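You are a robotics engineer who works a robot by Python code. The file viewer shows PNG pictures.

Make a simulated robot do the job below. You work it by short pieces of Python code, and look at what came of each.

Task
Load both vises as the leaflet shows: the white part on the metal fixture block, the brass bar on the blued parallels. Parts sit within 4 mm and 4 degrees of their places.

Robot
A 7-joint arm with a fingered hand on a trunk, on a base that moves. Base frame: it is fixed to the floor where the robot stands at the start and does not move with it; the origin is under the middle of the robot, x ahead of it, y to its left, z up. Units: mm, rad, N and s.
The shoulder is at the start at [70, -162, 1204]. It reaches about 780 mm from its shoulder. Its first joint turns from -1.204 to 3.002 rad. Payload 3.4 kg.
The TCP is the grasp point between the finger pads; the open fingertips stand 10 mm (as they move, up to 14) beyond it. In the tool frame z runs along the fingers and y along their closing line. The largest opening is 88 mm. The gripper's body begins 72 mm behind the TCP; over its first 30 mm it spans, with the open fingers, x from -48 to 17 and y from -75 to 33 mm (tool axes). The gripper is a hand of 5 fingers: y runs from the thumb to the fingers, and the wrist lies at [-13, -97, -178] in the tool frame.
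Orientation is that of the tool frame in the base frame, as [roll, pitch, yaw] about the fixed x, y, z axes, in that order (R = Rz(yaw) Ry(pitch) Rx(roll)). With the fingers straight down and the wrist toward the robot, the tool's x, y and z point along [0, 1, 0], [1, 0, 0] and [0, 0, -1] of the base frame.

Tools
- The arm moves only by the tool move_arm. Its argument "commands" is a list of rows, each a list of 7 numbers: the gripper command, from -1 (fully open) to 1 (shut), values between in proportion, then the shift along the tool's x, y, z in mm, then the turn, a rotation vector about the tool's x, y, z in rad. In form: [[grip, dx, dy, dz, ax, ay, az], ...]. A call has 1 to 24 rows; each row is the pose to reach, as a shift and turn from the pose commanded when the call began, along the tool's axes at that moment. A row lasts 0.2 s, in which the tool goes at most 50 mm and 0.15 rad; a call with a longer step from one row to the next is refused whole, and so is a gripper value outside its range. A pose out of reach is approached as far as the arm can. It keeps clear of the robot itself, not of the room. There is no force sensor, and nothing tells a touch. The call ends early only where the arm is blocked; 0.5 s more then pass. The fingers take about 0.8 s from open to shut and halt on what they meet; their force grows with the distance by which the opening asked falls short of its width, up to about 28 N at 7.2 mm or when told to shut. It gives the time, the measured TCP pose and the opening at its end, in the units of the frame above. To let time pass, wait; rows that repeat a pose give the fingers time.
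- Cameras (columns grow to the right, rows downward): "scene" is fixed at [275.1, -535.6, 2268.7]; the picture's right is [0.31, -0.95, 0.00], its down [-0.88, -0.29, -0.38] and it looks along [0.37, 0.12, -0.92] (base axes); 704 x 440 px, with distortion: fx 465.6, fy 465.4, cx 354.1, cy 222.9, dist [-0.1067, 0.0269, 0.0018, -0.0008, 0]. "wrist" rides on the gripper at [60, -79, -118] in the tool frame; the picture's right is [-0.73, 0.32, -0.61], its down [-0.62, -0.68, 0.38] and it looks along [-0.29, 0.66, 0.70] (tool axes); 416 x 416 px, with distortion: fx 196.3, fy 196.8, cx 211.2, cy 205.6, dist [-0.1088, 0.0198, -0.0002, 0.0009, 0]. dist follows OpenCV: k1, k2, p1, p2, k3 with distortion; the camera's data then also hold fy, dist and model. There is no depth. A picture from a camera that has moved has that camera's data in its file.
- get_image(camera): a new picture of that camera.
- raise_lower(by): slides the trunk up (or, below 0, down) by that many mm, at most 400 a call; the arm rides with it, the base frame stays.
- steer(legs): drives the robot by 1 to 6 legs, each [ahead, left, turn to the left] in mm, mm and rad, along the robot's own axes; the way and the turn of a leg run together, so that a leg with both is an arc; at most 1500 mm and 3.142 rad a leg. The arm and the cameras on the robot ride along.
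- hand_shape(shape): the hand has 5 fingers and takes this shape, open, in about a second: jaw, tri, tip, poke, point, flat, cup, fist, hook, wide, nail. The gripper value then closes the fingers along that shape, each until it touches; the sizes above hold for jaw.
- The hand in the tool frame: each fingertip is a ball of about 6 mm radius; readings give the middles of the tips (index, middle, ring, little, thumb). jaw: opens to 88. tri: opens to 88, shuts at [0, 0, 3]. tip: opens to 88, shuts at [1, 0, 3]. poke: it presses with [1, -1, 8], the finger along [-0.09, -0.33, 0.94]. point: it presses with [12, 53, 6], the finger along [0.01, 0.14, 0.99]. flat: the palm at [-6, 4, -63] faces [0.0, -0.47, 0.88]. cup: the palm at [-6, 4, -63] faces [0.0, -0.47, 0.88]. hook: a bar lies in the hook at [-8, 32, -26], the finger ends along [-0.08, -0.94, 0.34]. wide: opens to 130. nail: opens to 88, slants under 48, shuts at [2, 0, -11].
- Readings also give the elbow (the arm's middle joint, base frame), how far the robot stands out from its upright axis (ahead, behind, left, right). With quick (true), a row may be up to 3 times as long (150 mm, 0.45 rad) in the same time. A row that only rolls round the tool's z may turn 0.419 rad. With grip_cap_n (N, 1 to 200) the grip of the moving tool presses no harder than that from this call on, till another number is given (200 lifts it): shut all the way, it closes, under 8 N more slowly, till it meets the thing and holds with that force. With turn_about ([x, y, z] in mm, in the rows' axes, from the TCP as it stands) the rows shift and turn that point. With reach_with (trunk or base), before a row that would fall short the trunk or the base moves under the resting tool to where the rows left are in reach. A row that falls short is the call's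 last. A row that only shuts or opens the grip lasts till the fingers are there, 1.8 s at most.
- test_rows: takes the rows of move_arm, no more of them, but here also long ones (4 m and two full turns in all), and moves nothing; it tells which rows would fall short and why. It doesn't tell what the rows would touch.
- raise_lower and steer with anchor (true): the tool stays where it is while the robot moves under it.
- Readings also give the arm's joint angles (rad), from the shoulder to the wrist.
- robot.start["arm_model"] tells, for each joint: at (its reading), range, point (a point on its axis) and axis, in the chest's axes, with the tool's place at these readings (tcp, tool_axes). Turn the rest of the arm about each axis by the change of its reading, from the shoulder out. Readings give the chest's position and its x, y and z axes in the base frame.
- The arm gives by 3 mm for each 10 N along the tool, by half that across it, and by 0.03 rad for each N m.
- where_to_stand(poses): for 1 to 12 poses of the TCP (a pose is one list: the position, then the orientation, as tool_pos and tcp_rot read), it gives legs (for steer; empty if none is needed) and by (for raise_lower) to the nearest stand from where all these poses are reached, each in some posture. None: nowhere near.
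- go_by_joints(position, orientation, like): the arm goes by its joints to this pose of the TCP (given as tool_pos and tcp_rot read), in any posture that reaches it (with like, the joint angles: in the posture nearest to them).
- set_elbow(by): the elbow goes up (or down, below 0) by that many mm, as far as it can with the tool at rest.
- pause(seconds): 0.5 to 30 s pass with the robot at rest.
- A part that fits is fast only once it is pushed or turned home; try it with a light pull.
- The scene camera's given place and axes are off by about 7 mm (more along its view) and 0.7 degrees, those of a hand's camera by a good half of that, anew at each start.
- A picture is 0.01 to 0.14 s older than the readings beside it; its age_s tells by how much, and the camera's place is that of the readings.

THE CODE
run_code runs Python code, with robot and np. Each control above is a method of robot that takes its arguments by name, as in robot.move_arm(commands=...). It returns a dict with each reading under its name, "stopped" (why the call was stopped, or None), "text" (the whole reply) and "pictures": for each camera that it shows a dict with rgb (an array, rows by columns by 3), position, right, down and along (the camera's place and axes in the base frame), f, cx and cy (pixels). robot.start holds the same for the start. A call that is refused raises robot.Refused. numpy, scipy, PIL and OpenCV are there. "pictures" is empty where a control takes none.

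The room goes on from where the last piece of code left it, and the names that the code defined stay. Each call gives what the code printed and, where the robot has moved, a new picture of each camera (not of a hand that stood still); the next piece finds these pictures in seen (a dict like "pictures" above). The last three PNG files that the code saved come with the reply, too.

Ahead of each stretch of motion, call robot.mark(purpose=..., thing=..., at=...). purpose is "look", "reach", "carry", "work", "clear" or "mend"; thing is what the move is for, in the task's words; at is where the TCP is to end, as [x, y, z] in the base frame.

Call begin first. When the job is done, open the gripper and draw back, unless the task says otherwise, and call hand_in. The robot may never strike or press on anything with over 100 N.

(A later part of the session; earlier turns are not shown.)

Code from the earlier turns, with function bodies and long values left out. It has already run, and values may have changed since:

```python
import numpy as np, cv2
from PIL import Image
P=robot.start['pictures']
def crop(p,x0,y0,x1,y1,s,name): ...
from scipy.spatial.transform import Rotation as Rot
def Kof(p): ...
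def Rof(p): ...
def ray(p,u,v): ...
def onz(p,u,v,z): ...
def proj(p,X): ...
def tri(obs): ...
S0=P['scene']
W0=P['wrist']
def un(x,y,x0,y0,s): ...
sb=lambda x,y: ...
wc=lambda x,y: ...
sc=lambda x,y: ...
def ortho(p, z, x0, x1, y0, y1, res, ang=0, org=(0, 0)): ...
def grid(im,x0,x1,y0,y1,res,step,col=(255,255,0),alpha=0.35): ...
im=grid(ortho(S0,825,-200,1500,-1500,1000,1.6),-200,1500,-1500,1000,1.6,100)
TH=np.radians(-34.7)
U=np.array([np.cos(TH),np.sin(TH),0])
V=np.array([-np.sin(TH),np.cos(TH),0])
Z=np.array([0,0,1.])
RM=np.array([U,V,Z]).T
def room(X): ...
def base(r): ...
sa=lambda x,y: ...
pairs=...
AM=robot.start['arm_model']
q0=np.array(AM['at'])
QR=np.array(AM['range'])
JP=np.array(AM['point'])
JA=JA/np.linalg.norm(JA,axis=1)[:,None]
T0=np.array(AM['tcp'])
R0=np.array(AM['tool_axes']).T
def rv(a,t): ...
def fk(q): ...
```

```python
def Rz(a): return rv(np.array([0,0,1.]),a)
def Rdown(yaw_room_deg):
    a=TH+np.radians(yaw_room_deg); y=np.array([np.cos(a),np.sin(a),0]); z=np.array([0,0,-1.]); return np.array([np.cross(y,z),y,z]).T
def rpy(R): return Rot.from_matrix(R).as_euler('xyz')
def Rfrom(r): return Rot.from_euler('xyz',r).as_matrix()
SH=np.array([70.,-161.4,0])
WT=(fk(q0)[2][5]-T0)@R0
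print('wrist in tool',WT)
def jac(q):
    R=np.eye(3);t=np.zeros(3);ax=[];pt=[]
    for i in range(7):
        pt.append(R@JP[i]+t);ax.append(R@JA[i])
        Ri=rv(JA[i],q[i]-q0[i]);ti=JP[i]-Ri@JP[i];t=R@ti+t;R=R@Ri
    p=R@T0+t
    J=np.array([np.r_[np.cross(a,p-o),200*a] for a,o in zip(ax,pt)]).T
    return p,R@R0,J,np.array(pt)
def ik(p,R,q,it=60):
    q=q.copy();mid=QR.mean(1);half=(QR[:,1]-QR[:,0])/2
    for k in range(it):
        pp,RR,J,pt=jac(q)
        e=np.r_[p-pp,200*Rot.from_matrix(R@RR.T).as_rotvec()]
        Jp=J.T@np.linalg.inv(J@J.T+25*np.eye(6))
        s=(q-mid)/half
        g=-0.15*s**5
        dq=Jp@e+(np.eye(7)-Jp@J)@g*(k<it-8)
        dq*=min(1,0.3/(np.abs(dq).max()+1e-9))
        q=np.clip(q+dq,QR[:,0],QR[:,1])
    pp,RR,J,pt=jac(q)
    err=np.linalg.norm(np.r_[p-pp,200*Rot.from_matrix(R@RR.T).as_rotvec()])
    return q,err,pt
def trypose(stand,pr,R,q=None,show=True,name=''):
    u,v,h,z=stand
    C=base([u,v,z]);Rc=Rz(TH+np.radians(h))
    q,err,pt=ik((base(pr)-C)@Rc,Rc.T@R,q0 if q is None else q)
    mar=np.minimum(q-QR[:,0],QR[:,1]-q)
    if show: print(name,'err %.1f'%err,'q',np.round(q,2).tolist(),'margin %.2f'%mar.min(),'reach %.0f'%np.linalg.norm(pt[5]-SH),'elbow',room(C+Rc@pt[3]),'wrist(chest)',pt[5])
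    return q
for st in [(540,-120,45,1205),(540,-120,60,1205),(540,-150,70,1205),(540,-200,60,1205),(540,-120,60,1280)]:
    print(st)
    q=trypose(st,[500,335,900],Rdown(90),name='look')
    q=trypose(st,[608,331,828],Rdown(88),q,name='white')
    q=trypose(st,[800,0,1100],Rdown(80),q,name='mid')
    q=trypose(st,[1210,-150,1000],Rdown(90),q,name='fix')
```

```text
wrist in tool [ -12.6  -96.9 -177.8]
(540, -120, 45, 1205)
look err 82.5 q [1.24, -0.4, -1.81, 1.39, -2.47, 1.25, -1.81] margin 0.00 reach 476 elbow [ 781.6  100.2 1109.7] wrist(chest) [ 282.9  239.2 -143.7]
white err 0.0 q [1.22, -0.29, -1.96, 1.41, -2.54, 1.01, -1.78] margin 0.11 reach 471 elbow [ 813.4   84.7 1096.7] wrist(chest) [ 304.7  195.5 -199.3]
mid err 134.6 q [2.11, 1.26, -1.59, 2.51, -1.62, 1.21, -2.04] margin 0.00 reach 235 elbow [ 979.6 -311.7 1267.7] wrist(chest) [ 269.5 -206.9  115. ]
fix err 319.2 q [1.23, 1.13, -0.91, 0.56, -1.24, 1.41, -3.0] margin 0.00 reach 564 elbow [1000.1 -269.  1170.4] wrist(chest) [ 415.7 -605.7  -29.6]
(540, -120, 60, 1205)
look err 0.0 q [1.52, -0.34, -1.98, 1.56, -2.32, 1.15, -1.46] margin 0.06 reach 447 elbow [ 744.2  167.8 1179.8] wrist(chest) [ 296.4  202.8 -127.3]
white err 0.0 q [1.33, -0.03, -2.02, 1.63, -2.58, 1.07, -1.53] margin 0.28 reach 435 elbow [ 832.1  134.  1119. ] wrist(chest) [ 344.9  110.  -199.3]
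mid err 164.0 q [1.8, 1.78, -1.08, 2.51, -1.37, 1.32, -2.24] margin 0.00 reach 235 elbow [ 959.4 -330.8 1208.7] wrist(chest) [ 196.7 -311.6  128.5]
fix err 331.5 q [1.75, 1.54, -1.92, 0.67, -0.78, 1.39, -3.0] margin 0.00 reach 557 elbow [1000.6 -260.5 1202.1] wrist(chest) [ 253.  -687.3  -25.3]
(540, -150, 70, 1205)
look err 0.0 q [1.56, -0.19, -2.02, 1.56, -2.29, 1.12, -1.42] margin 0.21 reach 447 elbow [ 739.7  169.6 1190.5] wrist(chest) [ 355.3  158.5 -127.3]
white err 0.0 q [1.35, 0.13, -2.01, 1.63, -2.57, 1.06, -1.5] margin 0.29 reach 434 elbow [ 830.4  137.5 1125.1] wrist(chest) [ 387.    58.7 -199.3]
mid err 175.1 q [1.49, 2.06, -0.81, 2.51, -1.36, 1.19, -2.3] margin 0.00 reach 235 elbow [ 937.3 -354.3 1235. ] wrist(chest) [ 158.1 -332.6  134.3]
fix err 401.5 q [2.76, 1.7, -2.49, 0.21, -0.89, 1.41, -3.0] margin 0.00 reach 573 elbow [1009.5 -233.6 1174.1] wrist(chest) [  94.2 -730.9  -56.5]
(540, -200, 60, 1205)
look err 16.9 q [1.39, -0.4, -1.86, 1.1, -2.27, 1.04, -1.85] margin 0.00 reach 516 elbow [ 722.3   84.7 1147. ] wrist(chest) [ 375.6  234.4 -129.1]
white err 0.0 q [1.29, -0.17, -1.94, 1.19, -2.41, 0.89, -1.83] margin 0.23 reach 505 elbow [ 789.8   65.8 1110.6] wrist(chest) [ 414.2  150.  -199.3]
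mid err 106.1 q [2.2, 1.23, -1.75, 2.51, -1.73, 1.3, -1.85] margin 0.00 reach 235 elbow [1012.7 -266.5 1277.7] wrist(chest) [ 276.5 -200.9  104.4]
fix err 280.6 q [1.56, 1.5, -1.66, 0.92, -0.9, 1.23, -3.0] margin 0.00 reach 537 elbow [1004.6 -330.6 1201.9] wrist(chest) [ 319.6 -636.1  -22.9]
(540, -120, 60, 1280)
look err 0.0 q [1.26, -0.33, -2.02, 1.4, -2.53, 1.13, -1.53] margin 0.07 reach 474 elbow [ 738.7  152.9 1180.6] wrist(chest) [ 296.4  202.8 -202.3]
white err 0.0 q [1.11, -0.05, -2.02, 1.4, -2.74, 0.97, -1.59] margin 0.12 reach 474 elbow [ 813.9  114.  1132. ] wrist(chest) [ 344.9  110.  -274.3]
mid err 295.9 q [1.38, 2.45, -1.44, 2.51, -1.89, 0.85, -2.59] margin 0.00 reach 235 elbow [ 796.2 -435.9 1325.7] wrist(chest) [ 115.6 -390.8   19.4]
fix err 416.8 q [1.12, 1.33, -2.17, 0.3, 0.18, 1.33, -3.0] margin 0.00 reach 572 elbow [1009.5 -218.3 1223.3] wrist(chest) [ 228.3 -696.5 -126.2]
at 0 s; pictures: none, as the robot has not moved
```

```python
p,R,J,pt=jac(np.zeros(7));print(np.round(J[3:].T/200,3).tolist());print(np.round(R,3).tolist())
AX0=np.round(J[3:].T/200);RZ0=R.copy()
E0=np.array([28.5,0,-308.9]);WW0=np.array([0,0,-570.])
def ikall(p,R,n=72):
    W=p+R@WT-SH;d=np.linalg.norm(W)
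    qs=np.linspace(QR[3,0]+0.16,QR[3,1],200)
    ds=np.array([np.linalg.norm(E0+rv(AX0[3],a)@(WW0-E0)) for a in qs]) if 'DS' not in globals() else DS
    globals()['DS']=ds
    if d>ds.max() or d<ds.min(): return np.zeros((0,7))
    q4=np.interp(-d,-ds,qs)
    w0=E0+rv(AX0[3],q4)@(WW0-E0)
    a=w0/np.linalg.norm(w0);b=W/d
    c=np.cross(a,b);Ra=rv(c/np.linalg.norm(c),np.arccos(np.clip(a@b,-1,1)))
    Rs=Rot.from_rotvec(np.outer(np.linspace(0,2*np.pi,n,endpoint=False),b))*Rot.from_matrix(Ra)
    ax=lambda i:'XYZ'[int(np.argmax(np.abs(AX0[i])))]
    sg=np.array([AX0[i].sum() for i in range(7)])
    e1=Rs.as_euler(ax(0)+ax(1)+ax(2))
    Rw=(Rs*Rot.from_matrix(rv(AX0[3],q4))).inv()*Rot.from_matrix(R@RZ0.T)
    e2=Rw.as_euler(ax(4)+ax(5)+ax(6))
    out=[]
    wrap=lambda x:(x+np.pi)%(2*np.pi)-np.pi
    for f1 in (0,1):
        a1=e1 if not f1 else wrap(np.c_[e1[:,0]+np.pi,np.pi-e1[:,1],e1[:,2]+np.pi])
        for f2 in (0,1):
            a2=e2 if not f2 else wrap(np.c_[e2[:,0]+np.pi,-e2[:,1],e2[:,2]+np.pi])
            out.append(np.c_[a1*sg[:3],np.full(n,q4),a2*sg[4:]])
    Q=np.vstack(out)
    return Q[((Q>=QR[:,0])&(Q<=QR[:,1])).all(1)]
def margin(Q): return np.minimum(Q-QR[:,0],QR[:,1]-Q).min(-1)
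def best(stand,pr,R,name='',show=True):
    u,v,h,z=stand
    C=base([u,v,z]);Rc=Rz(TH+np.radians(h))
    Q=ikall((base(pr)-C)@Rc,Rc.T@R);res={}
    for s in (1,-1):
        Qs=Q[(Q[:,5]*s>0)&(Q[:,1]<1.6)]
        if len(Qs)==0:
            if show: print('  ',name,s,'none')
            continue
        q=Qs[np.argmax(margin(Qs))];pt=fk(q)[2];res[s]=q
        if show: print('  ',name,s,'m %.2f'%margin(q),np.round(q,2).tolist(),'n',len(Qs),'elbow',room(C+Rc@pt[3]),'wr',pt[5],'reach %.0f'%np.linalg.norm(pt[5]-SH))
    return res
Q=ikall(T0,R0);print(len(Q),[np.linalg.norm(fk(q)[0]-T0) for q in Q[:3]])
for st in [(540,-120,60,1205),(560,-250,45,1300),(560,-150,45,1300)]:
    print(st)
    best(st,[608,331,828],Rdown(88),name='white')
    best(st,[1210,-150,1000],Rdown(90),name='fix+')
    best(st,[1210,-150,1000],Rdown(-90),name='fix-')
    best(st,[1300,-340,900],Rdown(0),name='par')
    best(st,[1250,-340,920],Rdown(90),name='brass+')
    best(st,[1250,-340,920],Rdown(-90),name='brass-')
```

```text
[[0.0, -1.0, 0.0], [-1.0, 0.0, -0.0], [0.0, -0.0, -1.0], [-0.0, -1.0, 0.0], [-0.0, -0.0, -1.0], [-0.0, -1.0, 0.0], [-0.0, -0.0, -1.0]]
[[0.0, 0.799, -0.602], [1.0, -0.0, -0.0], [-0.0, -0.602, -0.799]]
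10 [np.float64(0.221730966217179), np.float64(0.22179602112803987), np.float64(0.22169261050545186)]
(540, -120, 60, 1205)
   white 1 m 0.31 [1.4, -0.07, -2.11, 1.63, -2.55, 1.02, -1.44] n 19 elbow [ 825.1  142.  1137.6] wr [ 345.1  109.8 -199.3] reach 435
   white -1 m 0.35 [1.35, -0.04, -2.05, 1.63, 0.57, -1.06, 1.64] n 33 elbow [ 830.7  136.  1123.7] wr [ 345.2  109.9 -199.2] reach 435
   fix+ 1 m 0.26 [2.64, 1.07, 2.26, 1.07, 0.57, 1.15, 1.07] n 14 elbow [ 997.5 -214.1 1309. ] wr [ 231.4 -654.7  -27.1] reach 520
   fix+ -1 m 0.26 [2.64, 1.07, 2.26, 1.07, -2.58, -1.15, -2.07] n 13 elbow [ 997.5 -214.1 1309. ] wr [ 231.2 -654.7  -27.2] reach 520
   fix- 1 m 0.46 [1.92, 0.39, 2.09, 1.29, 0.27, 0.95, -1.57] n 21 elbow [ 969.    18.2 1286.1] wr [ 386.7 -535.8  -27.1] reach 491
   fix- -1 m 0.36 [1.73, 0.32, 1.86, 1.29, -2.47, -1.05, 1.34] n 15 elbow [ 961.9   43.6 1242.5] wr [ 386.6 -535.9  -26.9] reach 491
   par 1 m 0.47 [1.21, 1.06, 2.1, 0.8, 2.15, 0.94, 2.01] n 40 elbow [1016.7 -181.  1146.7] wr [ 130.1 -690.7 -126.9] reach 548
   par -1 m 0.54 [-0.58, 1.14, 0.91, 0.8, 1.13, -0.87, -0.02] n 61 elbow [ 943.5 -323.8 1104.3] wr [ 130.  -690.7 -127. ] reach 548
   brass+ 1 none
   brass+ -1 none
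   brass- 1 m 0.50 [1.49, 0.88, 2.04, 0.85, 0.69, 0.92, -1.9] n 27 elbow [1022.7 -114.4 1177.3] wr [ 242.1 -665.5 -107.1] reach 543
   brass- -1 m 0.47 [1.44, 0.86, 1.99, 0.85, -2.35, -0.94, 1.2] n 22 elbow [1021.7 -111.8 1170. ] wr [ 242.  -665.5 -106.9] reach 543
(560, -250, 45, 1300)
   white 1 none
   white -1 none
   fix+ 1 m 0.59 [1.47, 1.11, -1.9, 1.08, -0.75, 0.82, 1.94] n 24 elbow [1023.7 -388.9 1274. ] wr [ 470.7 -466.4 -122. ] reach 518
   fix+ -1 m 0.55 [1.37, 1.12, -1.74, 1.08, 2.29, -0.86, -1.16] n 24 elbow [1021.7 -392.4 1264.2] wr [ 470.7 -466.6 -122.1] reach 518
   fix- 1 m 0.11 [1.59, 0.06, 2.42, 0.71, 0.19, 1.3, -1.1] n 9 elbow [ 968.5 -124.7 1284.8] wr [ 590.  -311.4 -122.1] reach 555
   fix- -1 m 0.09 [1.55, 0.03, 2.26, 0.71, -2.78, -1.32, 1.97] n 6 elbow [ 962.6 -118.3 1275.9] wr [ 589.9 -311.6 -122. ] reach 555
   par 1 m 0.78 [0.99, 1.21, -1.63, 0.98, -2.08, 0.47, -2.09] n 46 elbow [1000.3 -432.7 1224.4] wr [ 382.1 -527.4 -222.1] reach 530
   par -1 m 0.93 [0.99, 1.21, -1.63, 0.98, 1.06, -0.47, 1.06] n 58 elbow [1000.3 -432.7 1224.4] wr [ 382.1 -527.5 -221.9] reach 530
   brass+ 1 none
   brass+ -1 none
   brass- 1 m 0.38 [1.33, 0.35, 2.17, 0.68, 0.56, 1.04, -1.43] n 25 elbow [1004.8 -213.9 1216.3] wr [ 483.9 -474.1 -202.1] reach 557
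   brass- -1 m 0.36 [1.3, 0.33, 2.1, 0.68, -2.49, -1.05, 1.68] n 22 elbow [1002.6 -211.9 1211.2] wr [ 483.8 -474.2 -201.9] reach 557
(560, -150, 45, 1300)
   white 1 none
   white -1 none
   fix+ 1 m 0.51 [1.49, 1.31, -1.96, 1.11, -0.66, 0.91, 1.73] n 21 elbow [1003.1 -347.8 1280.9] wr [ 400.  -537.1 -122. ] reach 515
   fix+ -1 m 0.47 [1.33, 1.32, -1.73, 1.11, 2.38, -0.94, -1.36] n 21 elbow [1000.4 -351.6 1271. ] wr [ 399.9 -537.3 -122.1] reach 515
   fix- 1 m 0.39 [1.62, 0.04, 2.18, 1.11, 0.47, 1.02, -1.43] n 16 elbow [ 966.   -20.9 1297.7] wr [ 519.3 -382.1 -122.1] reach 515
   fix- -1 m 0.34 [1.54, -0.01, 2.03, 1.11, -2.48, -1.07, 1.62] n 12 elbow [ 958.4  -12.9 1279. ] wr [ 519.2 -382.3 -122. ] reach 515
   par 1 m 0.49 [1.1, 0.61, 2.02, 0.82, 2.37, 0.79, 2.03] n 40 elbow [1009.4 -207.5 1179.6] wr [ 311.6 -598.1 -222. ] reach 546
   par -1 m 0.78 [0.9, 1.3, -1.69, 0.82, 1.7, -0.28, 0.44] n 58 elbow [ 988.3 -359.9 1228.9] wr [ 311.3 -598.2 -221.9] reach 546
   brass+ 1 none
   brass+ -1 none
   brass- 1 m 0.47 [1.27, 0.49, 2.1, 0.73, 0.74, 0.93, -1.66] n 31 elbow [1014.9 -158.8 1209.1] wr [ 413.2 -544.8 -202.1] reach 553
   brass- -1 m 0.46 [1.24, 0.47, 2.03, 0.73, -2.31, -0.95, 1.45] n 29 elbow [1012.7 -157.2 1203.2] wr [ 413.1 -544.9 -201.9] reach 553
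at 0 s; pictures: none, as the robot has not moved
```

```python
stA=(440,-110,65,1205)
L1=[450,270,1000]
r1=best(stA,L1,Rdown(90),'L1');best(stA,[510,345,880],Rdown(90),'L2');best(stA,[608,331,828],Rdown(88),'white')
def chestof(st): return base([st[0],st[1],st[3]]),Rz(TH+np.radians(st[2]))
C,Rc=chestof(stA)
for t in np.linspace(0,1,11):
    q=q0+(r1[-1]-q0)*t;p,R,pt=fk(q);print('%.1f'%t,room(C+Rc@p),'chest',p,'elbow',room(C+Rc@pt[3]),'wr',pt[5])
def fakecam(pr,R):
    d=dict(W0);d['position']=base(pr)+R@np.array([60,-79,-118.]);Rt=Rfrom(robot.start['tcp_rot'])
    for k in('right','down','along'): d[k]=R@Rt.T@W0[k]
    return d
leaf=base([[117,417,820],[113,549,1074],[510,549,1074],[514,415,820],[380,415,820],[380,476,935],[512,476,935]])
for pr in (L1,[510,345,880]): print(proj(fakecam(pr,Rdown(90)),leaf).round().tolist())
```

```text
L1 1 m 0.27 [2.06, -0.13, -2.02, 2.14, -2.12, 1.09, -1.08] n 11 elbow [ 672.4  161.1 1335.3] wr [266.3  99.1 -27.3] reach 327
   L1 -1 m 0.27 [2.06, -0.13, -2.02, 2.14, 1.03, -1.09, 2.06] n 11 elbow [ 672.4  161.1 1335.3] wr [266.3  99.3 -27.1] reach 327
   L2 1 m 0.40 [1.63, 0.0, -2.17, 1.79, -2.44, 0.98, -1.33] n 18 elbow [ 726.5  175.1 1206.5] wr [ 359.6   76.3 -147.3] reach 403
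   L2 -1 m 0.40 [1.63, 0.0, -2.17, 1.79, 0.7, -0.98, 1.81] n 18 elbow [ 726.5  175.1 1206.5] wr [ 359.7   76.5 -147.2] reach 403
   white 1 m 0.21 [1.43, 0.32, -2.13, 1.8, -2.65, 0.93, -1.49] n 19 elbow [ 807.6  122.5 1148.6] wr [ 386.5  -15.5 -199.3] reach 401
   white -1 m 0.45 [1.37, 0.35, -2.05, 1.8, 0.49, -0.96, 1.57] n 33 elbow [ 812.9  114.1 1133.9] wr [ 386.6  -15.5 -199.2] reach 402
0.0 [ 390.9  159.  1188.7] chest [223.  158.2 -16.3] elbow [ 602.5   47.3 1469.3] wr [126.2 145.4 161.5]
0.1 [ 357.3  128.8 1156.2] chest [181.5 175.9 -48.8] elbow [ 610.6   61.9 1460. ] wr [147.8 144.4 148.8]
0.2 [ 321.2  108.3 1145.7] chest [147.6 200.  -59.3] elbow [ 618.5   76.  1449.7] wr [168.1 142.7 134.2]
0.3 [ 289.   106.2 1148.8] chest [132.1 228.2 -56.2] elbow [ 626.2   89.5 1438.4] wr [186.9 140.  118.1]
0.4 [ 267.   123.9 1154.6] chest [138.9 255.7 -50.4] elbow [ 633.7  102.2 1426.1] wr [204.1 136.6 100.4]
0.5 [ 259.6  156.8 1154. ] chest [165.5 276.3 -51. ] elbow [ 640.9  114.2 1412.9] wr [219.5 132.3  81.4]
0.6 [ 268.6  196.5 1141.6] chest [205.3 284.9 -63.4] elbow [ 647.9  125.4 1398.8] wr [233.  127.2  61.2]
0.7 [ 293.8  234.3 1116.3] chest [250.3 278.  -88.7] elbow [ 654.5  135.7 1384. ] wr [244.5 121.3  40. ]
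0.8 [ 334.   262.8 1080.6] chest [ 293.   253.6 -124.4] elbow [ 660.9  145.1 1368.4] wr [253.9 114.7  18.1]
0.9 [ 387.1  276.  1039.4] chest [ 327.4  211.1 -165.6] elbow [ 666.8  153.6 1352.2] wr [261.2 107.3  -4.3]
1.0 [ 450.   270.2 1000.1] chest [ 348.8  151.6 -204.9] elbow [ 672.4  161.1 1335.3] wr [266.3  99.3 -27.1]
[[23.0, 76.0], [98.0, -202.0], [320.0, 111.0], [202.0, 225.0], [147.0, 181.0], [195.0, 125.0], [250.0, 179.0]]
[[-594.0, -447.0], [-317350.0, -1287638.0], [414.0, -1.0], [200.0, 211.0], [108.0, 133.0], [188.0, 25.0], [282.0, 129.0]]
at 0 s; pictures: none, as the robot has not moved
```

```python
import pickle,time
ST={'r':robot.start};PIC={'W0':W0,'S0':S0}
def upd(r,show=True):
    ST['r']=r
    if show: state()
    return r
def pose():
    r=ST['r'];return np.array(r['tool_pos'],float),Rfrom(r['tcp_rot'])
def standnow():
    r=ST['r'];c=room(r['chest position']);a=r['chest axes'][0]
    return (c[0],c[1],np.degrees(np.arctan2(a[1],a[0])-TH),c[2])
def state():
    r=ST['r'];p,R=pose();y=room(R[:,1]);z=room(R[:,2])
    print('t %.1f'%r['clock'],'tcp(room)',room(p),'yaw %.2f'%np.degrees(np.arctan2(y[1],y[0])),'zdir',np.round(z,3).tolist(),'gap',r['finger_gap'],'stopped',r['stopped'])
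    print('   stand',np.array(standnow()),'q',r['joint angles'],'elbow',room(r['elbow']),'out',r['stands out'])
def leg_to(frm,to):
    th=np.radians(to[2]-frm[2]);h=np.radians(frm[2])
    d=np.array([to[0]-frm[0],to[1]-frm[1]]);d=np.array([[np.cos(h),np.sin(h)],[-np.sin(h),np.cos(h)]])@d
    if abs(th)>1e-4:
        Vm=np.array([[np.sin(th),-(1-np.cos(th))],[1-np.cos(th),np.sin(th)]])/th;d=np.linalg.solve(Vm,d)
    return [float(d[0]),float(d[1]),float(th)]
L1=[500,268,1005]
robot.mark(purpose='reach',thing='white part',at=base([608,331,828]).tolist())
lg=leg_to(standnow(),stA);print(lg)
r=upd(robot.steer(legs=[lg]));print(r['text'])
```

```text
[202.70822242260584, -410.86569192844723, 0.5288347633542818]
t 3.2 tcp(room) [ 390.8  155.8 1188.4] yaw 64.96 zdir [-0.002, 0.0, -1.0] gap 87.5 stopped None
   stand [ 438.5 -113.1   64.9 1203.5] q [2.641, -0.171, -1.468, 2.032, -1.183, 1.41, -0.949] elbow [ 602.8   43.2 1468.5] out [287.0, 261.0, 261.0, 261.0]
clock: 3.2
tool_pos: [410.0, -94.4, 1188.4]
tcp_rot: [-3.141, -0.002, 2.099]
finger_gap: 87.5
shape: jaw
fingertips: [[5.4, 49.6, 1.5], [-9.1, 50.3, 2.7], [-22.8, 50.5, -0.1], [-35.6, 47.3, -16.0], [0.5, -50.5, 1.3]]
joint angles: [2.641, -0.171, -1.468, 2.032, -1.183, 1.41, -0.949]
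elbow: [520.2, -307.6, 1468.5]
trunk travel left (down, up): [-691.0, 249.0]
robot x, y, heading: [296.9, -341.7, 0.527]
stands out: [287.0, 261.0, 261.0, 261.0]
chest position: [296.1, -342.6, 1203.5]
chest axes: [[0.8642, 0.5031, -0.0003], [-0.5031, 0.8642, 0.0006], [0.0006, -0.0004, 1.0]]
at 3 s; pictures: scene, wrist
```

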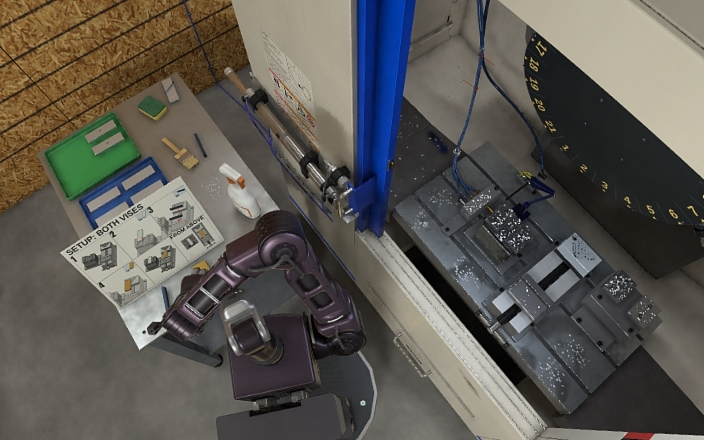

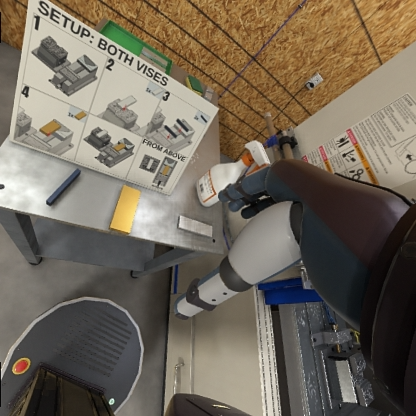

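```python
PIC['W1']=seen['wrist'];PIC['S1']=seen['scene']
rr=best(standnow(),L1,Rdown(90),'L1')
robot.mark(purpose='reach',thing='white part',at=base(L1).tolist())
r=upd(robot.go_by_joints(position=base(L1).tolist(),orientation=rpy(Rdown(90)).tolist(),like=rr[-1].tolist()))
w=robot.get_image(camera='wrist')['pictures']['wrist'];PIC['W2']=w
crop(w,0,0,416,416,3,'a.png')
```

```text
L1 1 m 0.29 [2.25, -0.08, -2.22, 2.22, -2.19, 0.84, -0.96] n 15 elbow [ 676.2  126.9 1383.5] wr [288.9  53.3 -20.7] reach 307
   L1 -1 m 0.29 [2.25, -0.08, -2.22, 2.22, 0.95, -0.84, 2.18] n 15 elbow [ 676.2  126.9 1383.5] wr [289.   53.5 -20.6] reach 308
t 6.6 tcp(room) [ 501.6  268.5 1005.1] yaw 90.06 zdir [-0.003, -0.003, -1.0] gap 87.3 stopped None
   stand [ 438.8 -112.7   64.9 1203.3] q [2.175, -0.023, -2.164, 2.218, 0.969, -0.923, 2.091] elbow [ 699.4  131.2 1363.8] out [440.0, 261.0, 261.0, 261.0]
at 7 s; pictures: scene, wrist, a.png
```

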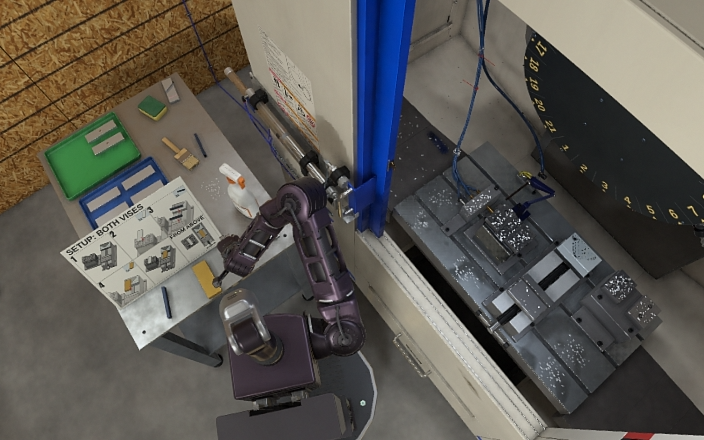

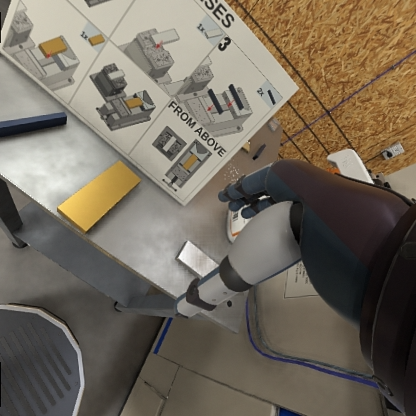

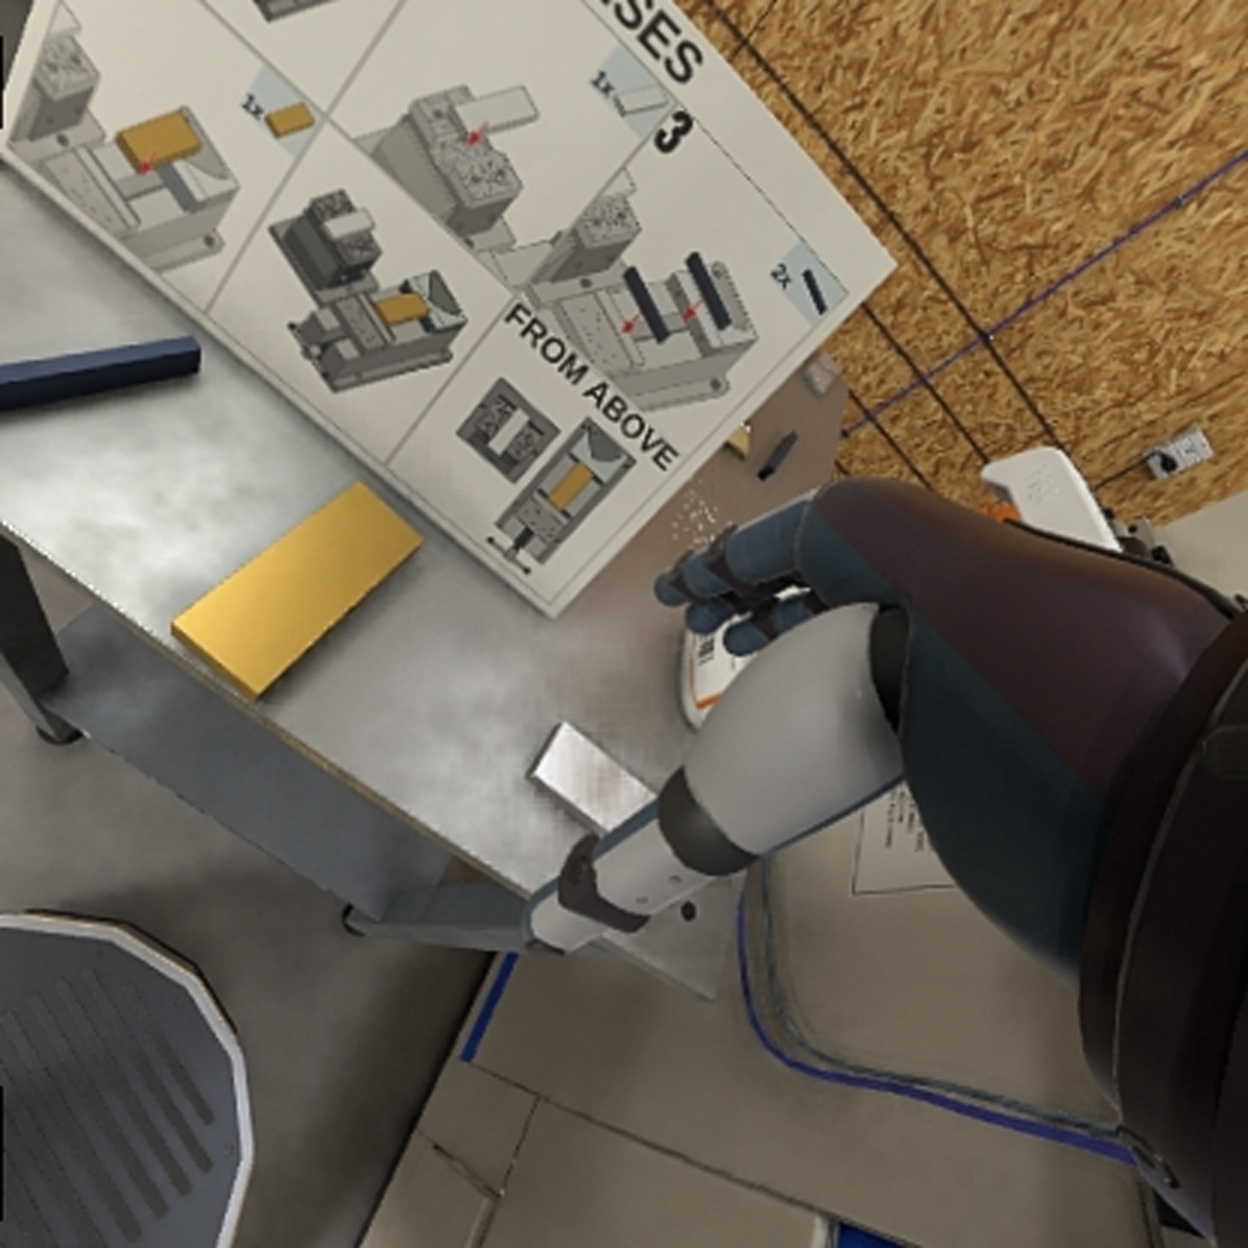

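```python
crop(PIC['W1'],0,0,260,260,5,'a.png')
def plane_img(p,O,ex,ey,w,h,res):
    xs=np.arange(0,w,res);ys=np.arange(0,h,res);Xg,Yg=np.meshgrid(xs,ys)
    X=(O+Xg[...,None]*ex+Yg[...,None]*ey).reshape(-1,3)
    uv=proj(p,X).reshape(Xg.shape+(2,)).astype(np.float32)
    cc=((X-p['position'])@Rof(p)).reshape(Xg.shape+(3,))
    bad=(cc[...,2]<=0)|(np.hypot(cc[...,0],cc[...,1])>2.2*cc[...,2]);uv[bad]=-10
    return cv2.remap(np.asarray(p['rgb']),uv[...,0],uv[...,1],cv2.INTER_LANCZOS4)
W1=PIC['W1'];W2=PIC['W2']
print('TR',room(tri([(W0,*wc(726,332)),(W2,*wc(896,265))])[0]),'BR',room(tri([(W0,*wc(637,567)),(W2,*wc(552,617))])[0]))
O=base([113,549,1074]);ey=base([0,-134,-257.]);ey/=np.linalg.norm(ey)
Image.fromarray(plane_img(W2,O-10*U-10*ey,U,ey,420,310,0.3)).save('b.png')
```

```text
TR [ 512.1  554.  1075. ] BR [509.5 411.  838.7]
at 7 s; pictures: a.png, b.png
```

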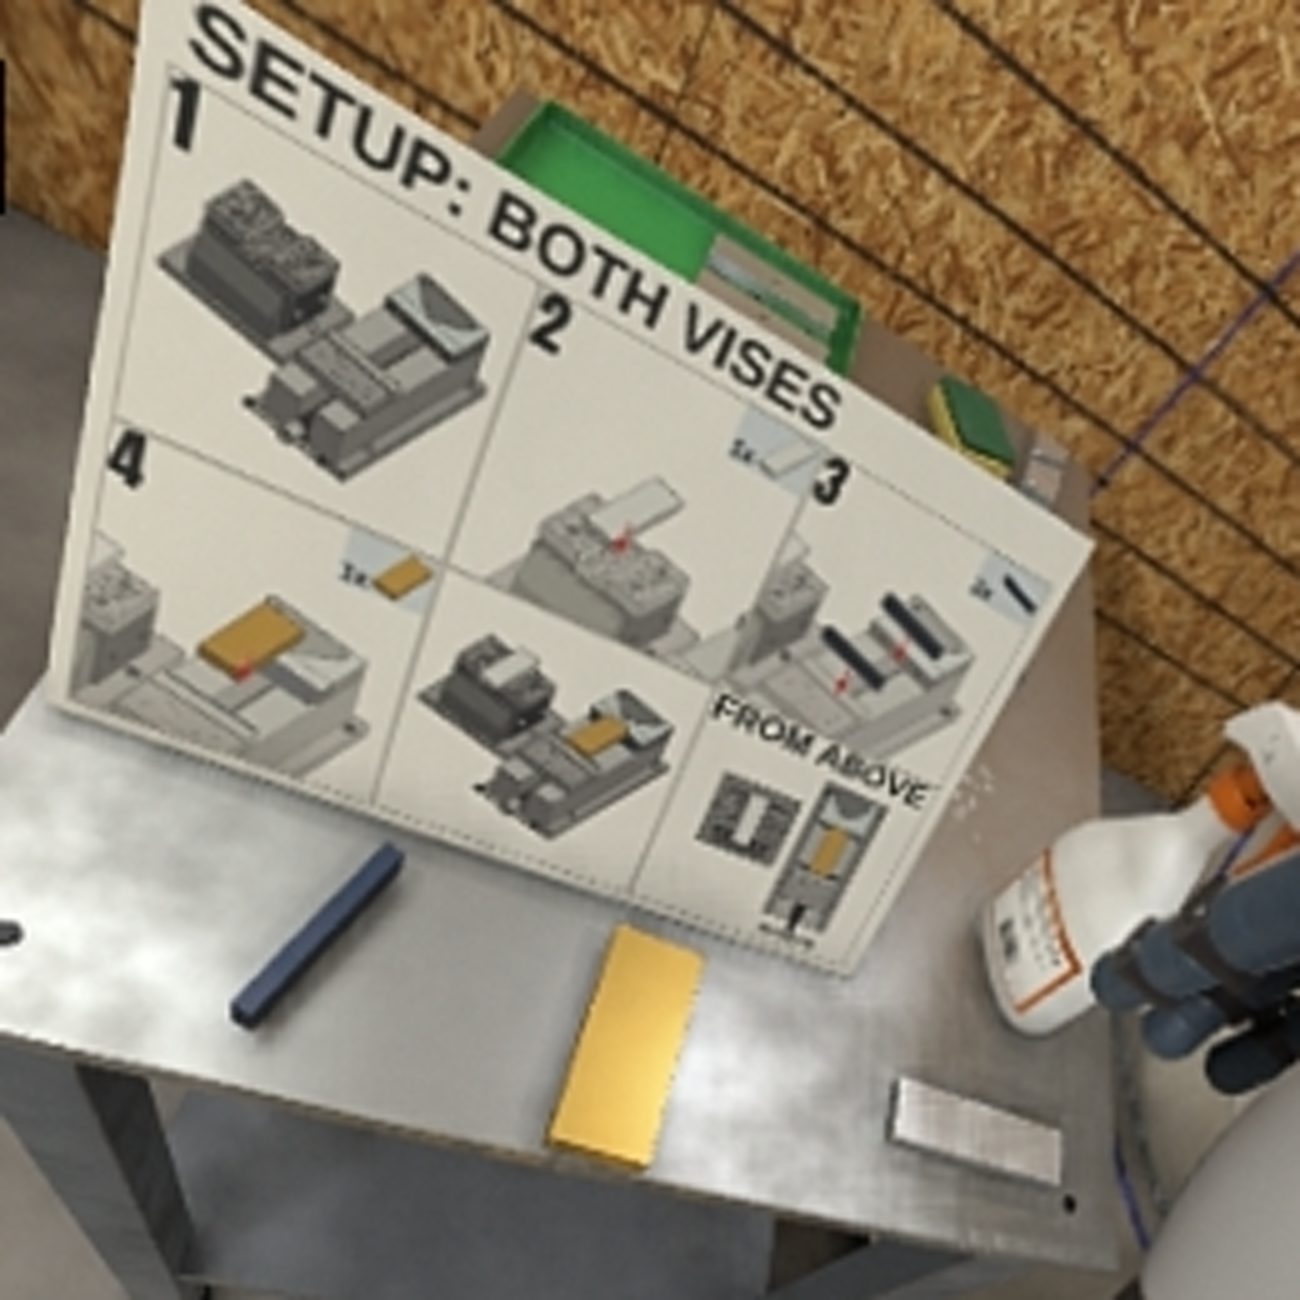

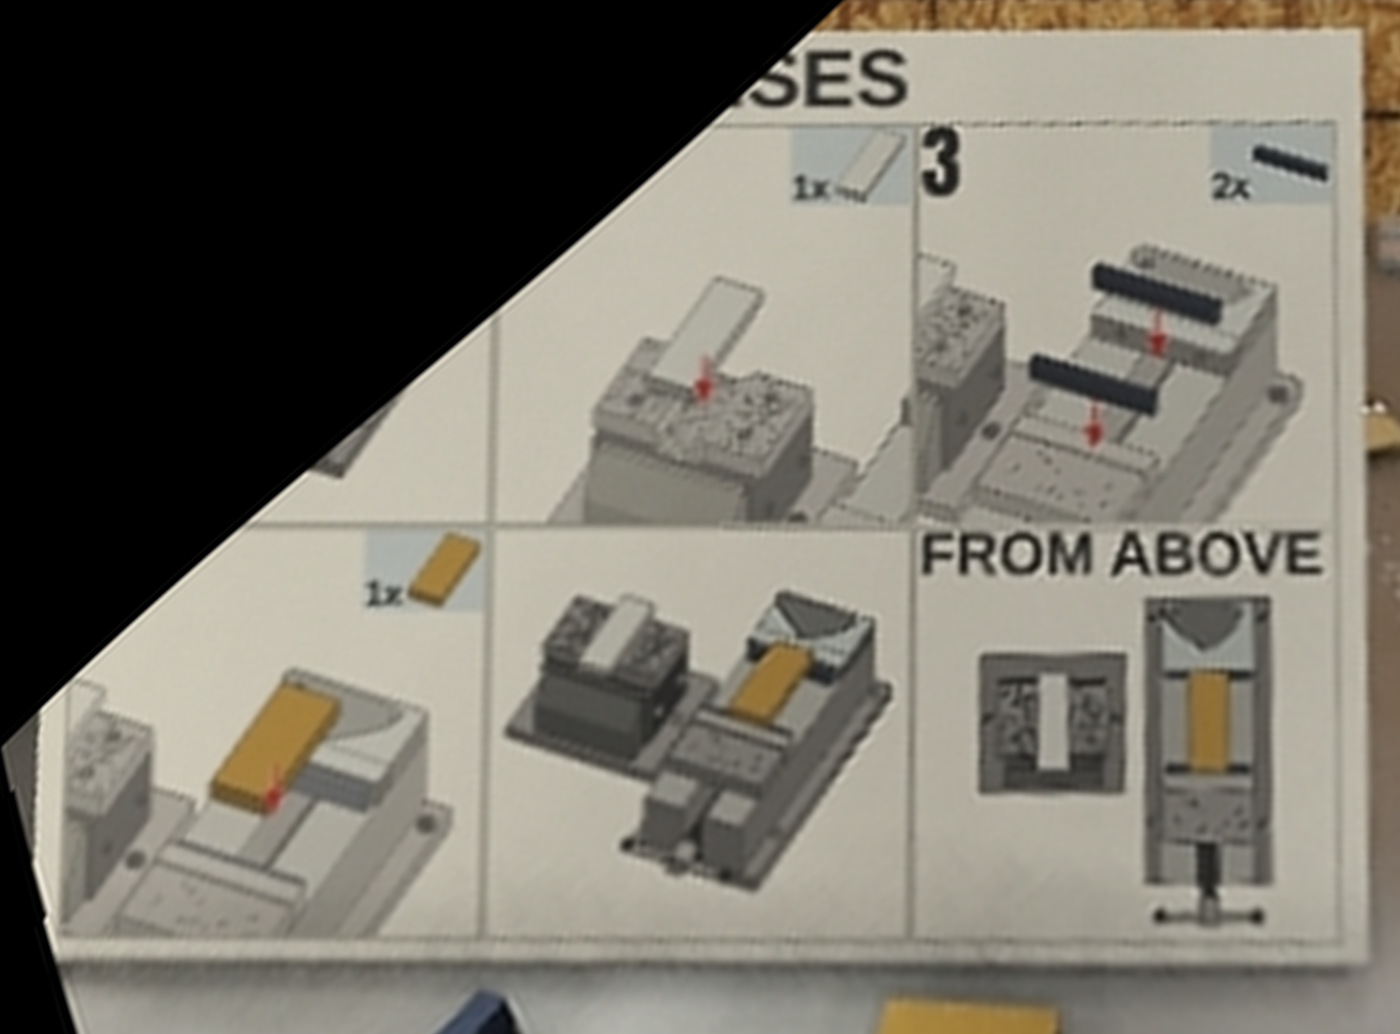

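```python
w1=lambda x,y:un(x,y,0,0,5)
pts={'leafTR':[(W0,*wc(726,332)),(W1,*w1(1095,541)),(W2,*wc(896,265))],
'leafBR':[(W0,*wc(637,567)),(W1,*w1(850,976)),(W2,*wc(552,617))],
'brFL':[(W0,*wc(559,598)),(W1,*w1(620,924)),(W2,*wc(359,481))],
'brFR':[(W0,*wc(595,593)),(W1,*w1(706,955)),(W2,*wc(422,541))],
'brNR':[(W0,*wc(633,697)),(W1,*w1(648,1164)),(W2,*wc(258,697))],
'brNL':[(W1,*w1(550,1135)),(W2,*wc(174,623))],
'wFL':[(W1,*w1(901,1077)),(W2,*wc(566,722))],
'wNL':[(W1,*w1(895,1141)),(W2,*wc(531,773))],
'hole':[(W1,*w1(1069,1204)),(W2,*wc(688,911))],
'holeL':[(W0,*wc(363,758)),(W1,*w1(3,934))],
'corner':[(W1,*w1(1118,1268)),(W2,*wc(714,998))]}
for k,o in pts.items():
    X,e=tri(o);print(k,room(X),e)
crop(W2,160,225,260,325,10,'a.png');crop(W1,165,200,235,260,14,'b.png')
```

```text
leafTR [ 512.1  554.4 1075.3] [0.9, 0.8, 1.4]
leafBR [509.9 411.7 839.3] [1.1, 2.0, 0.9]
brFL [376.2 394.8 843.8] [1.1, 1.2, 0.4]
brFR [422.7 390.2 846.3] [0.8, 2.0, 1.3]
brNR [414.3 271.5 843.1] [1.1, 1.4, 0.4]
brNL [368.2 276.2 843. ] [0.3, 0.3]
wFL [548.  356.2 842.1] [0.5, 0.5]
wNL [533.3 305.1 868.8] [0.4, 0.4]
hole [681.4 308.2 828.1] [1.1, 1.1]
holeL [144.1 311.3 824.3] [1.1, 1.1]
corner [717.3 270.3 831.1] [2.1, 2.1]
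at 7 s; pictures: a.png, b.png
```

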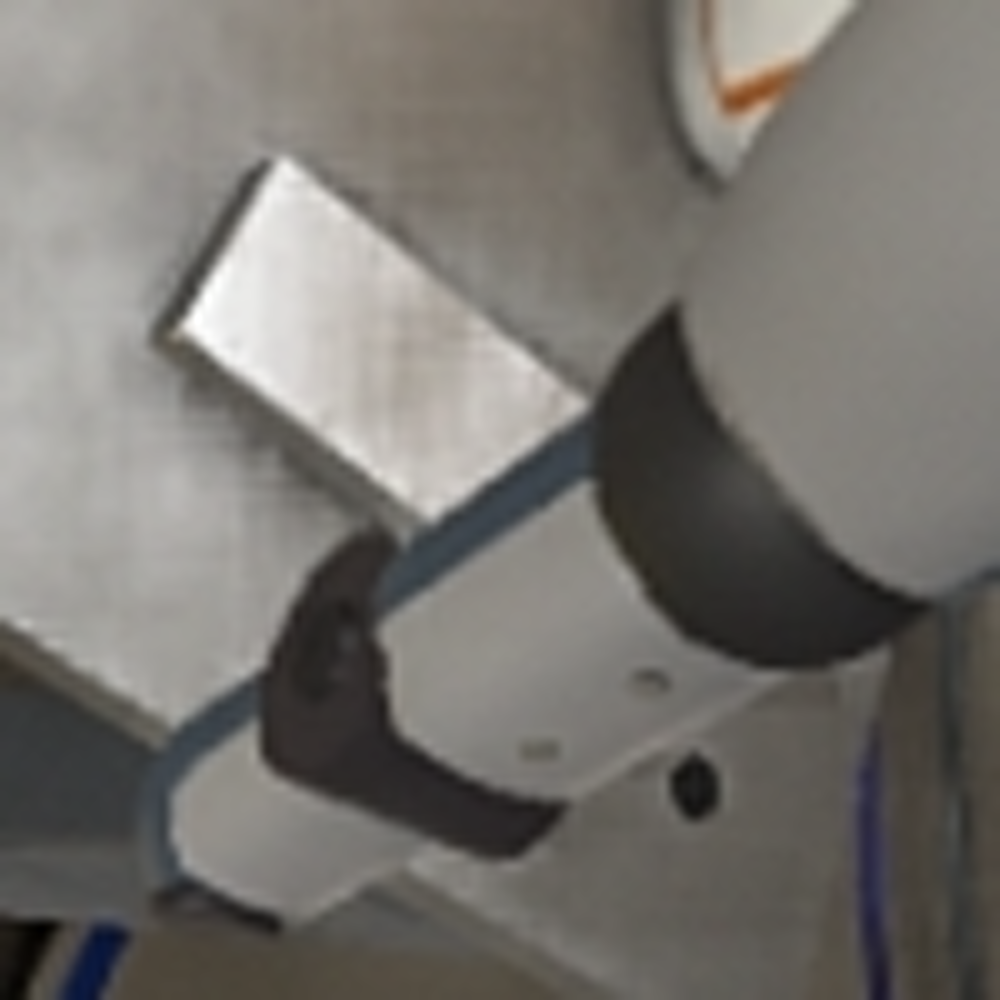

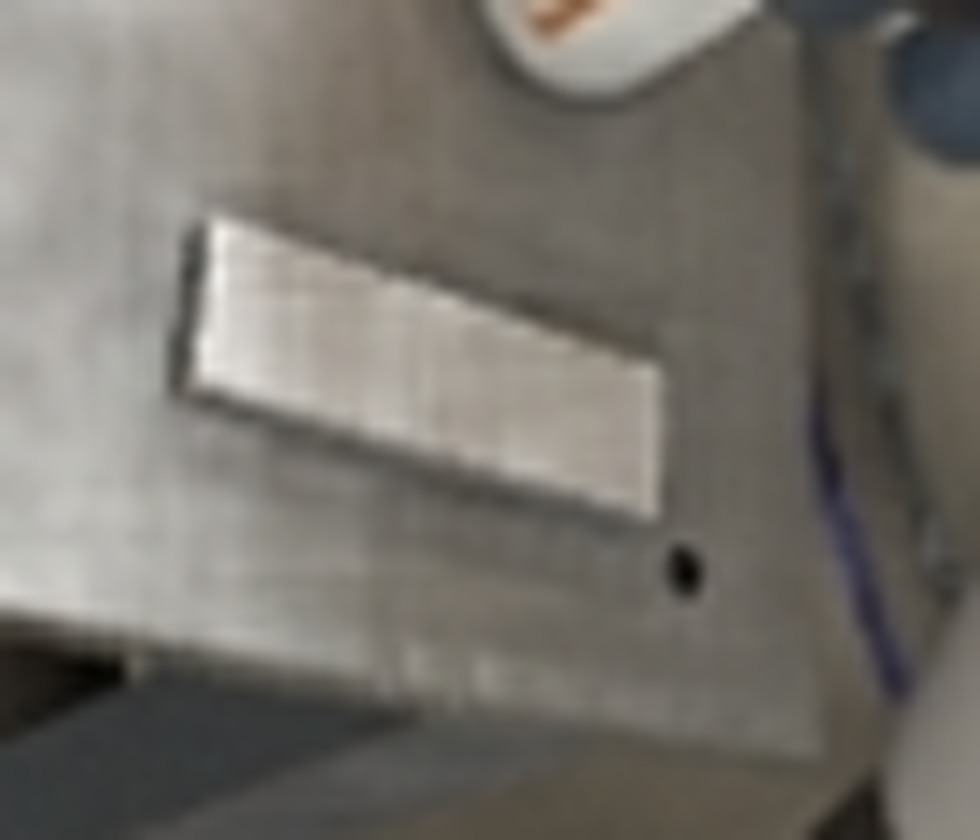

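```python
from scipy.spatial.transform import Slerp
from scipy.interpolate import PchipInterpolator
ST['g']=-1.0
def gfor(mm): return float(np.clip(1-2*mm/88.,-1,1))
def plan(wps,step=42.,astep=0.135,g=None,end_slow=True,nmin=1,start=None):
    """wps: list of (room pos,R or None). smooth path from the present pose"""
    p0,Ra=pose() if start is None else start
    ps=[p0];Rs=[Ra]
    for p,R in wps:
        ps.append(base(p));Rs.append(Rs[-1] if R is None else R)
    ps=np.array(ps);rs=Rot.from_matrix(np.array(Rs))
    seg=[max(np.linalg.norm(ps[i+1]-ps[i])/step,(rs[i].inv()*rs[i+1]).magnitude()/astep,1e-3) for i in range(len(ps)-1)]
    s=np.r_[0,np.cumsum(seg)]
    pr=room(ps)
    f=PchipInterpolator(s,pr,axis=0) if len(ps)>2 else (lambda t:pr[0]+np.outer(t/s[-1],pr[1]-pr[0]))
    sl=Slerp(s,rs)
    tt=np.linspace(0,s[-1],600);pp=base(f(tt));RR=sl(tt)
    dl=np.maximum(np.linalg.norm(np.diff(pp,axis=0),axis=1)/step,(RR[:-1].inv()*RR[1:]).magnitude()/astep)+1e-9
    L=np.r_[0,np.cumsum(dl)]
    n=max(nmin,1)
    while True:
        k=np.arange(n);wv=np.minimum(1,np.minimum((k+1)/2.,(n-k)/2.6 if end_slow else 1))
        if wv.sum()>=L[-1]: break
        n+=1
    ti=np.clip(np.interp(np.cumsum(wv)/wv.sum()*L[-1],L,tt),0,s[-1])
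    Pp=base(f(ti));Rr=sl(ti).as_matrix()
    g0=ST['g'];g1=g0 if g is None else g
    gs=g0+(g1-g0)*np.minimum(1,(np.arange(n)+1)/max(1,min(n,4)))
    return [(Pp[i],Rr[i],gs[i]) for i in range(n)]
def rows_of(pl):
    p0,Ra=pose()
    return [[float(g)]+((p-p0)@Ra).tolist()+Rot.from_matrix(Ra.T@R).as_rotvec().tolist() for p,R,g in pl]
def run(pl,show=True,**kw):
    while pl:
        r=robot.move_arm(commands=rows_of(pl[:24]),**kw);ST['g']=pl[:24][-1][2];pl=pl[24:];upd(r,False)
        if r['stopped']: print(r['text']);break
    if show: state()
    return r
def move(wps,g=None,step=42.,astep=0.135,nmin=1,**kw): return run(plan(wps,step=step,astep=astep,g=g,nmin=nmin),**kw)
def test(wps,**kw):
    pl=plan(wps,**kw);pl=pl if len(pl)<=24 else [pl[i] for i in np.linspace(0,len(pl)-1,24).round().astype(int)]
    print(len(pl),robot.test_rows(commands=rows_of(pl))['text'])
def snap(name,cam='wrist'):
    PIC[name]=robot.get_image(camera=cam)['pictures'][cam];PIC[name]['st']={k:v for k,v in ST['r'].items() if k not in('pictures','text')};return PIC[name]
def mark(purpose,thing,pr): robot.mark(purpose=purpose,thing=thing,at=[float(x) for x in base(pr)])
L2=[525,345,885]
test([(L2,Rdown(90))])
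mark('reach','white part',L2)
move([(L2,Rdown(90))],g=gfor(60))
W3=snap('W3');crop(W3,0,0,416,416,3,'a.png')
O=base([115,554,1075]);ey=base([0,-143,-237.]);ey/=np.linalg.norm(ey)
Image.fromarray(plane_img(W3,O+125*U+100*ey,U,ey,280,185,0.18)).save('b.png')
```

```text
5 every row is in reach
fingertips at the last pose, as now bent (base frame): [[651.0, 28.0, 883.0], [663.0, 21.0, 882.0], [674.0, 13.0, 885.0], [684.0, 4.0, 901.0], [598.0, -56.0, 884.0]]
clock: 8.3
tool_pos: [623.4, -17.6, 896.2]
tcp_rot: [3.139, 0.003, 2.538]
finger_gap: 58.3
shape: jaw
fingertips: [[5.2, 35.0, 3.7], [-8.3, 35.7, 3.6], [-23.8, 37.4, 0.1], [-34.9, 37.8, -10.3], [-0.1, -36.3, 1.9]]
joint angles: [1.602, 0.096, -2.08, 1.843, 0.709, -1.04, 1.709]
elbow: [707.7, -297.3, 1202.6]
joints allow a turn about the tool's z of: [1.396, -0.873]
trunk travel left (down, up): [-693.0, 247.0]
robot x, y, heading: [296.9, -341.6, 0.527]
stands out: [509.0, 261.0, 261.0, 261.0]
chest position: [294.8, -341.4, 1205.8]
chest axes: [[0.8641, 0.5033, -0.0004], [-0.5033, 0.8641, -0.0013], [-0.0003, 0.0013, 1.0]]
stopped in row 5: the arm was blocked; the commanded pose is now the measured one
t 8.3 tcp(room) [522.5 340.4 896.2] yaw 90.12 zdir [0.003, 0.003, -1.0] gap 58.3 stopped stopped in row 5: the arm was blocked; the commanded pose is now the measured one
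   stand [ 436.7 -112.9   64.9 1205.8] q [1.602, 0.096, -2.08, 1.843, 0.709, -1.04, 1.709] elbow [ 751.1  158.5 1202.6] out [509.0, 261.0, 261.0, 261.0]
at 8 s; pictures: scene, wrist, a.png, b.png
```

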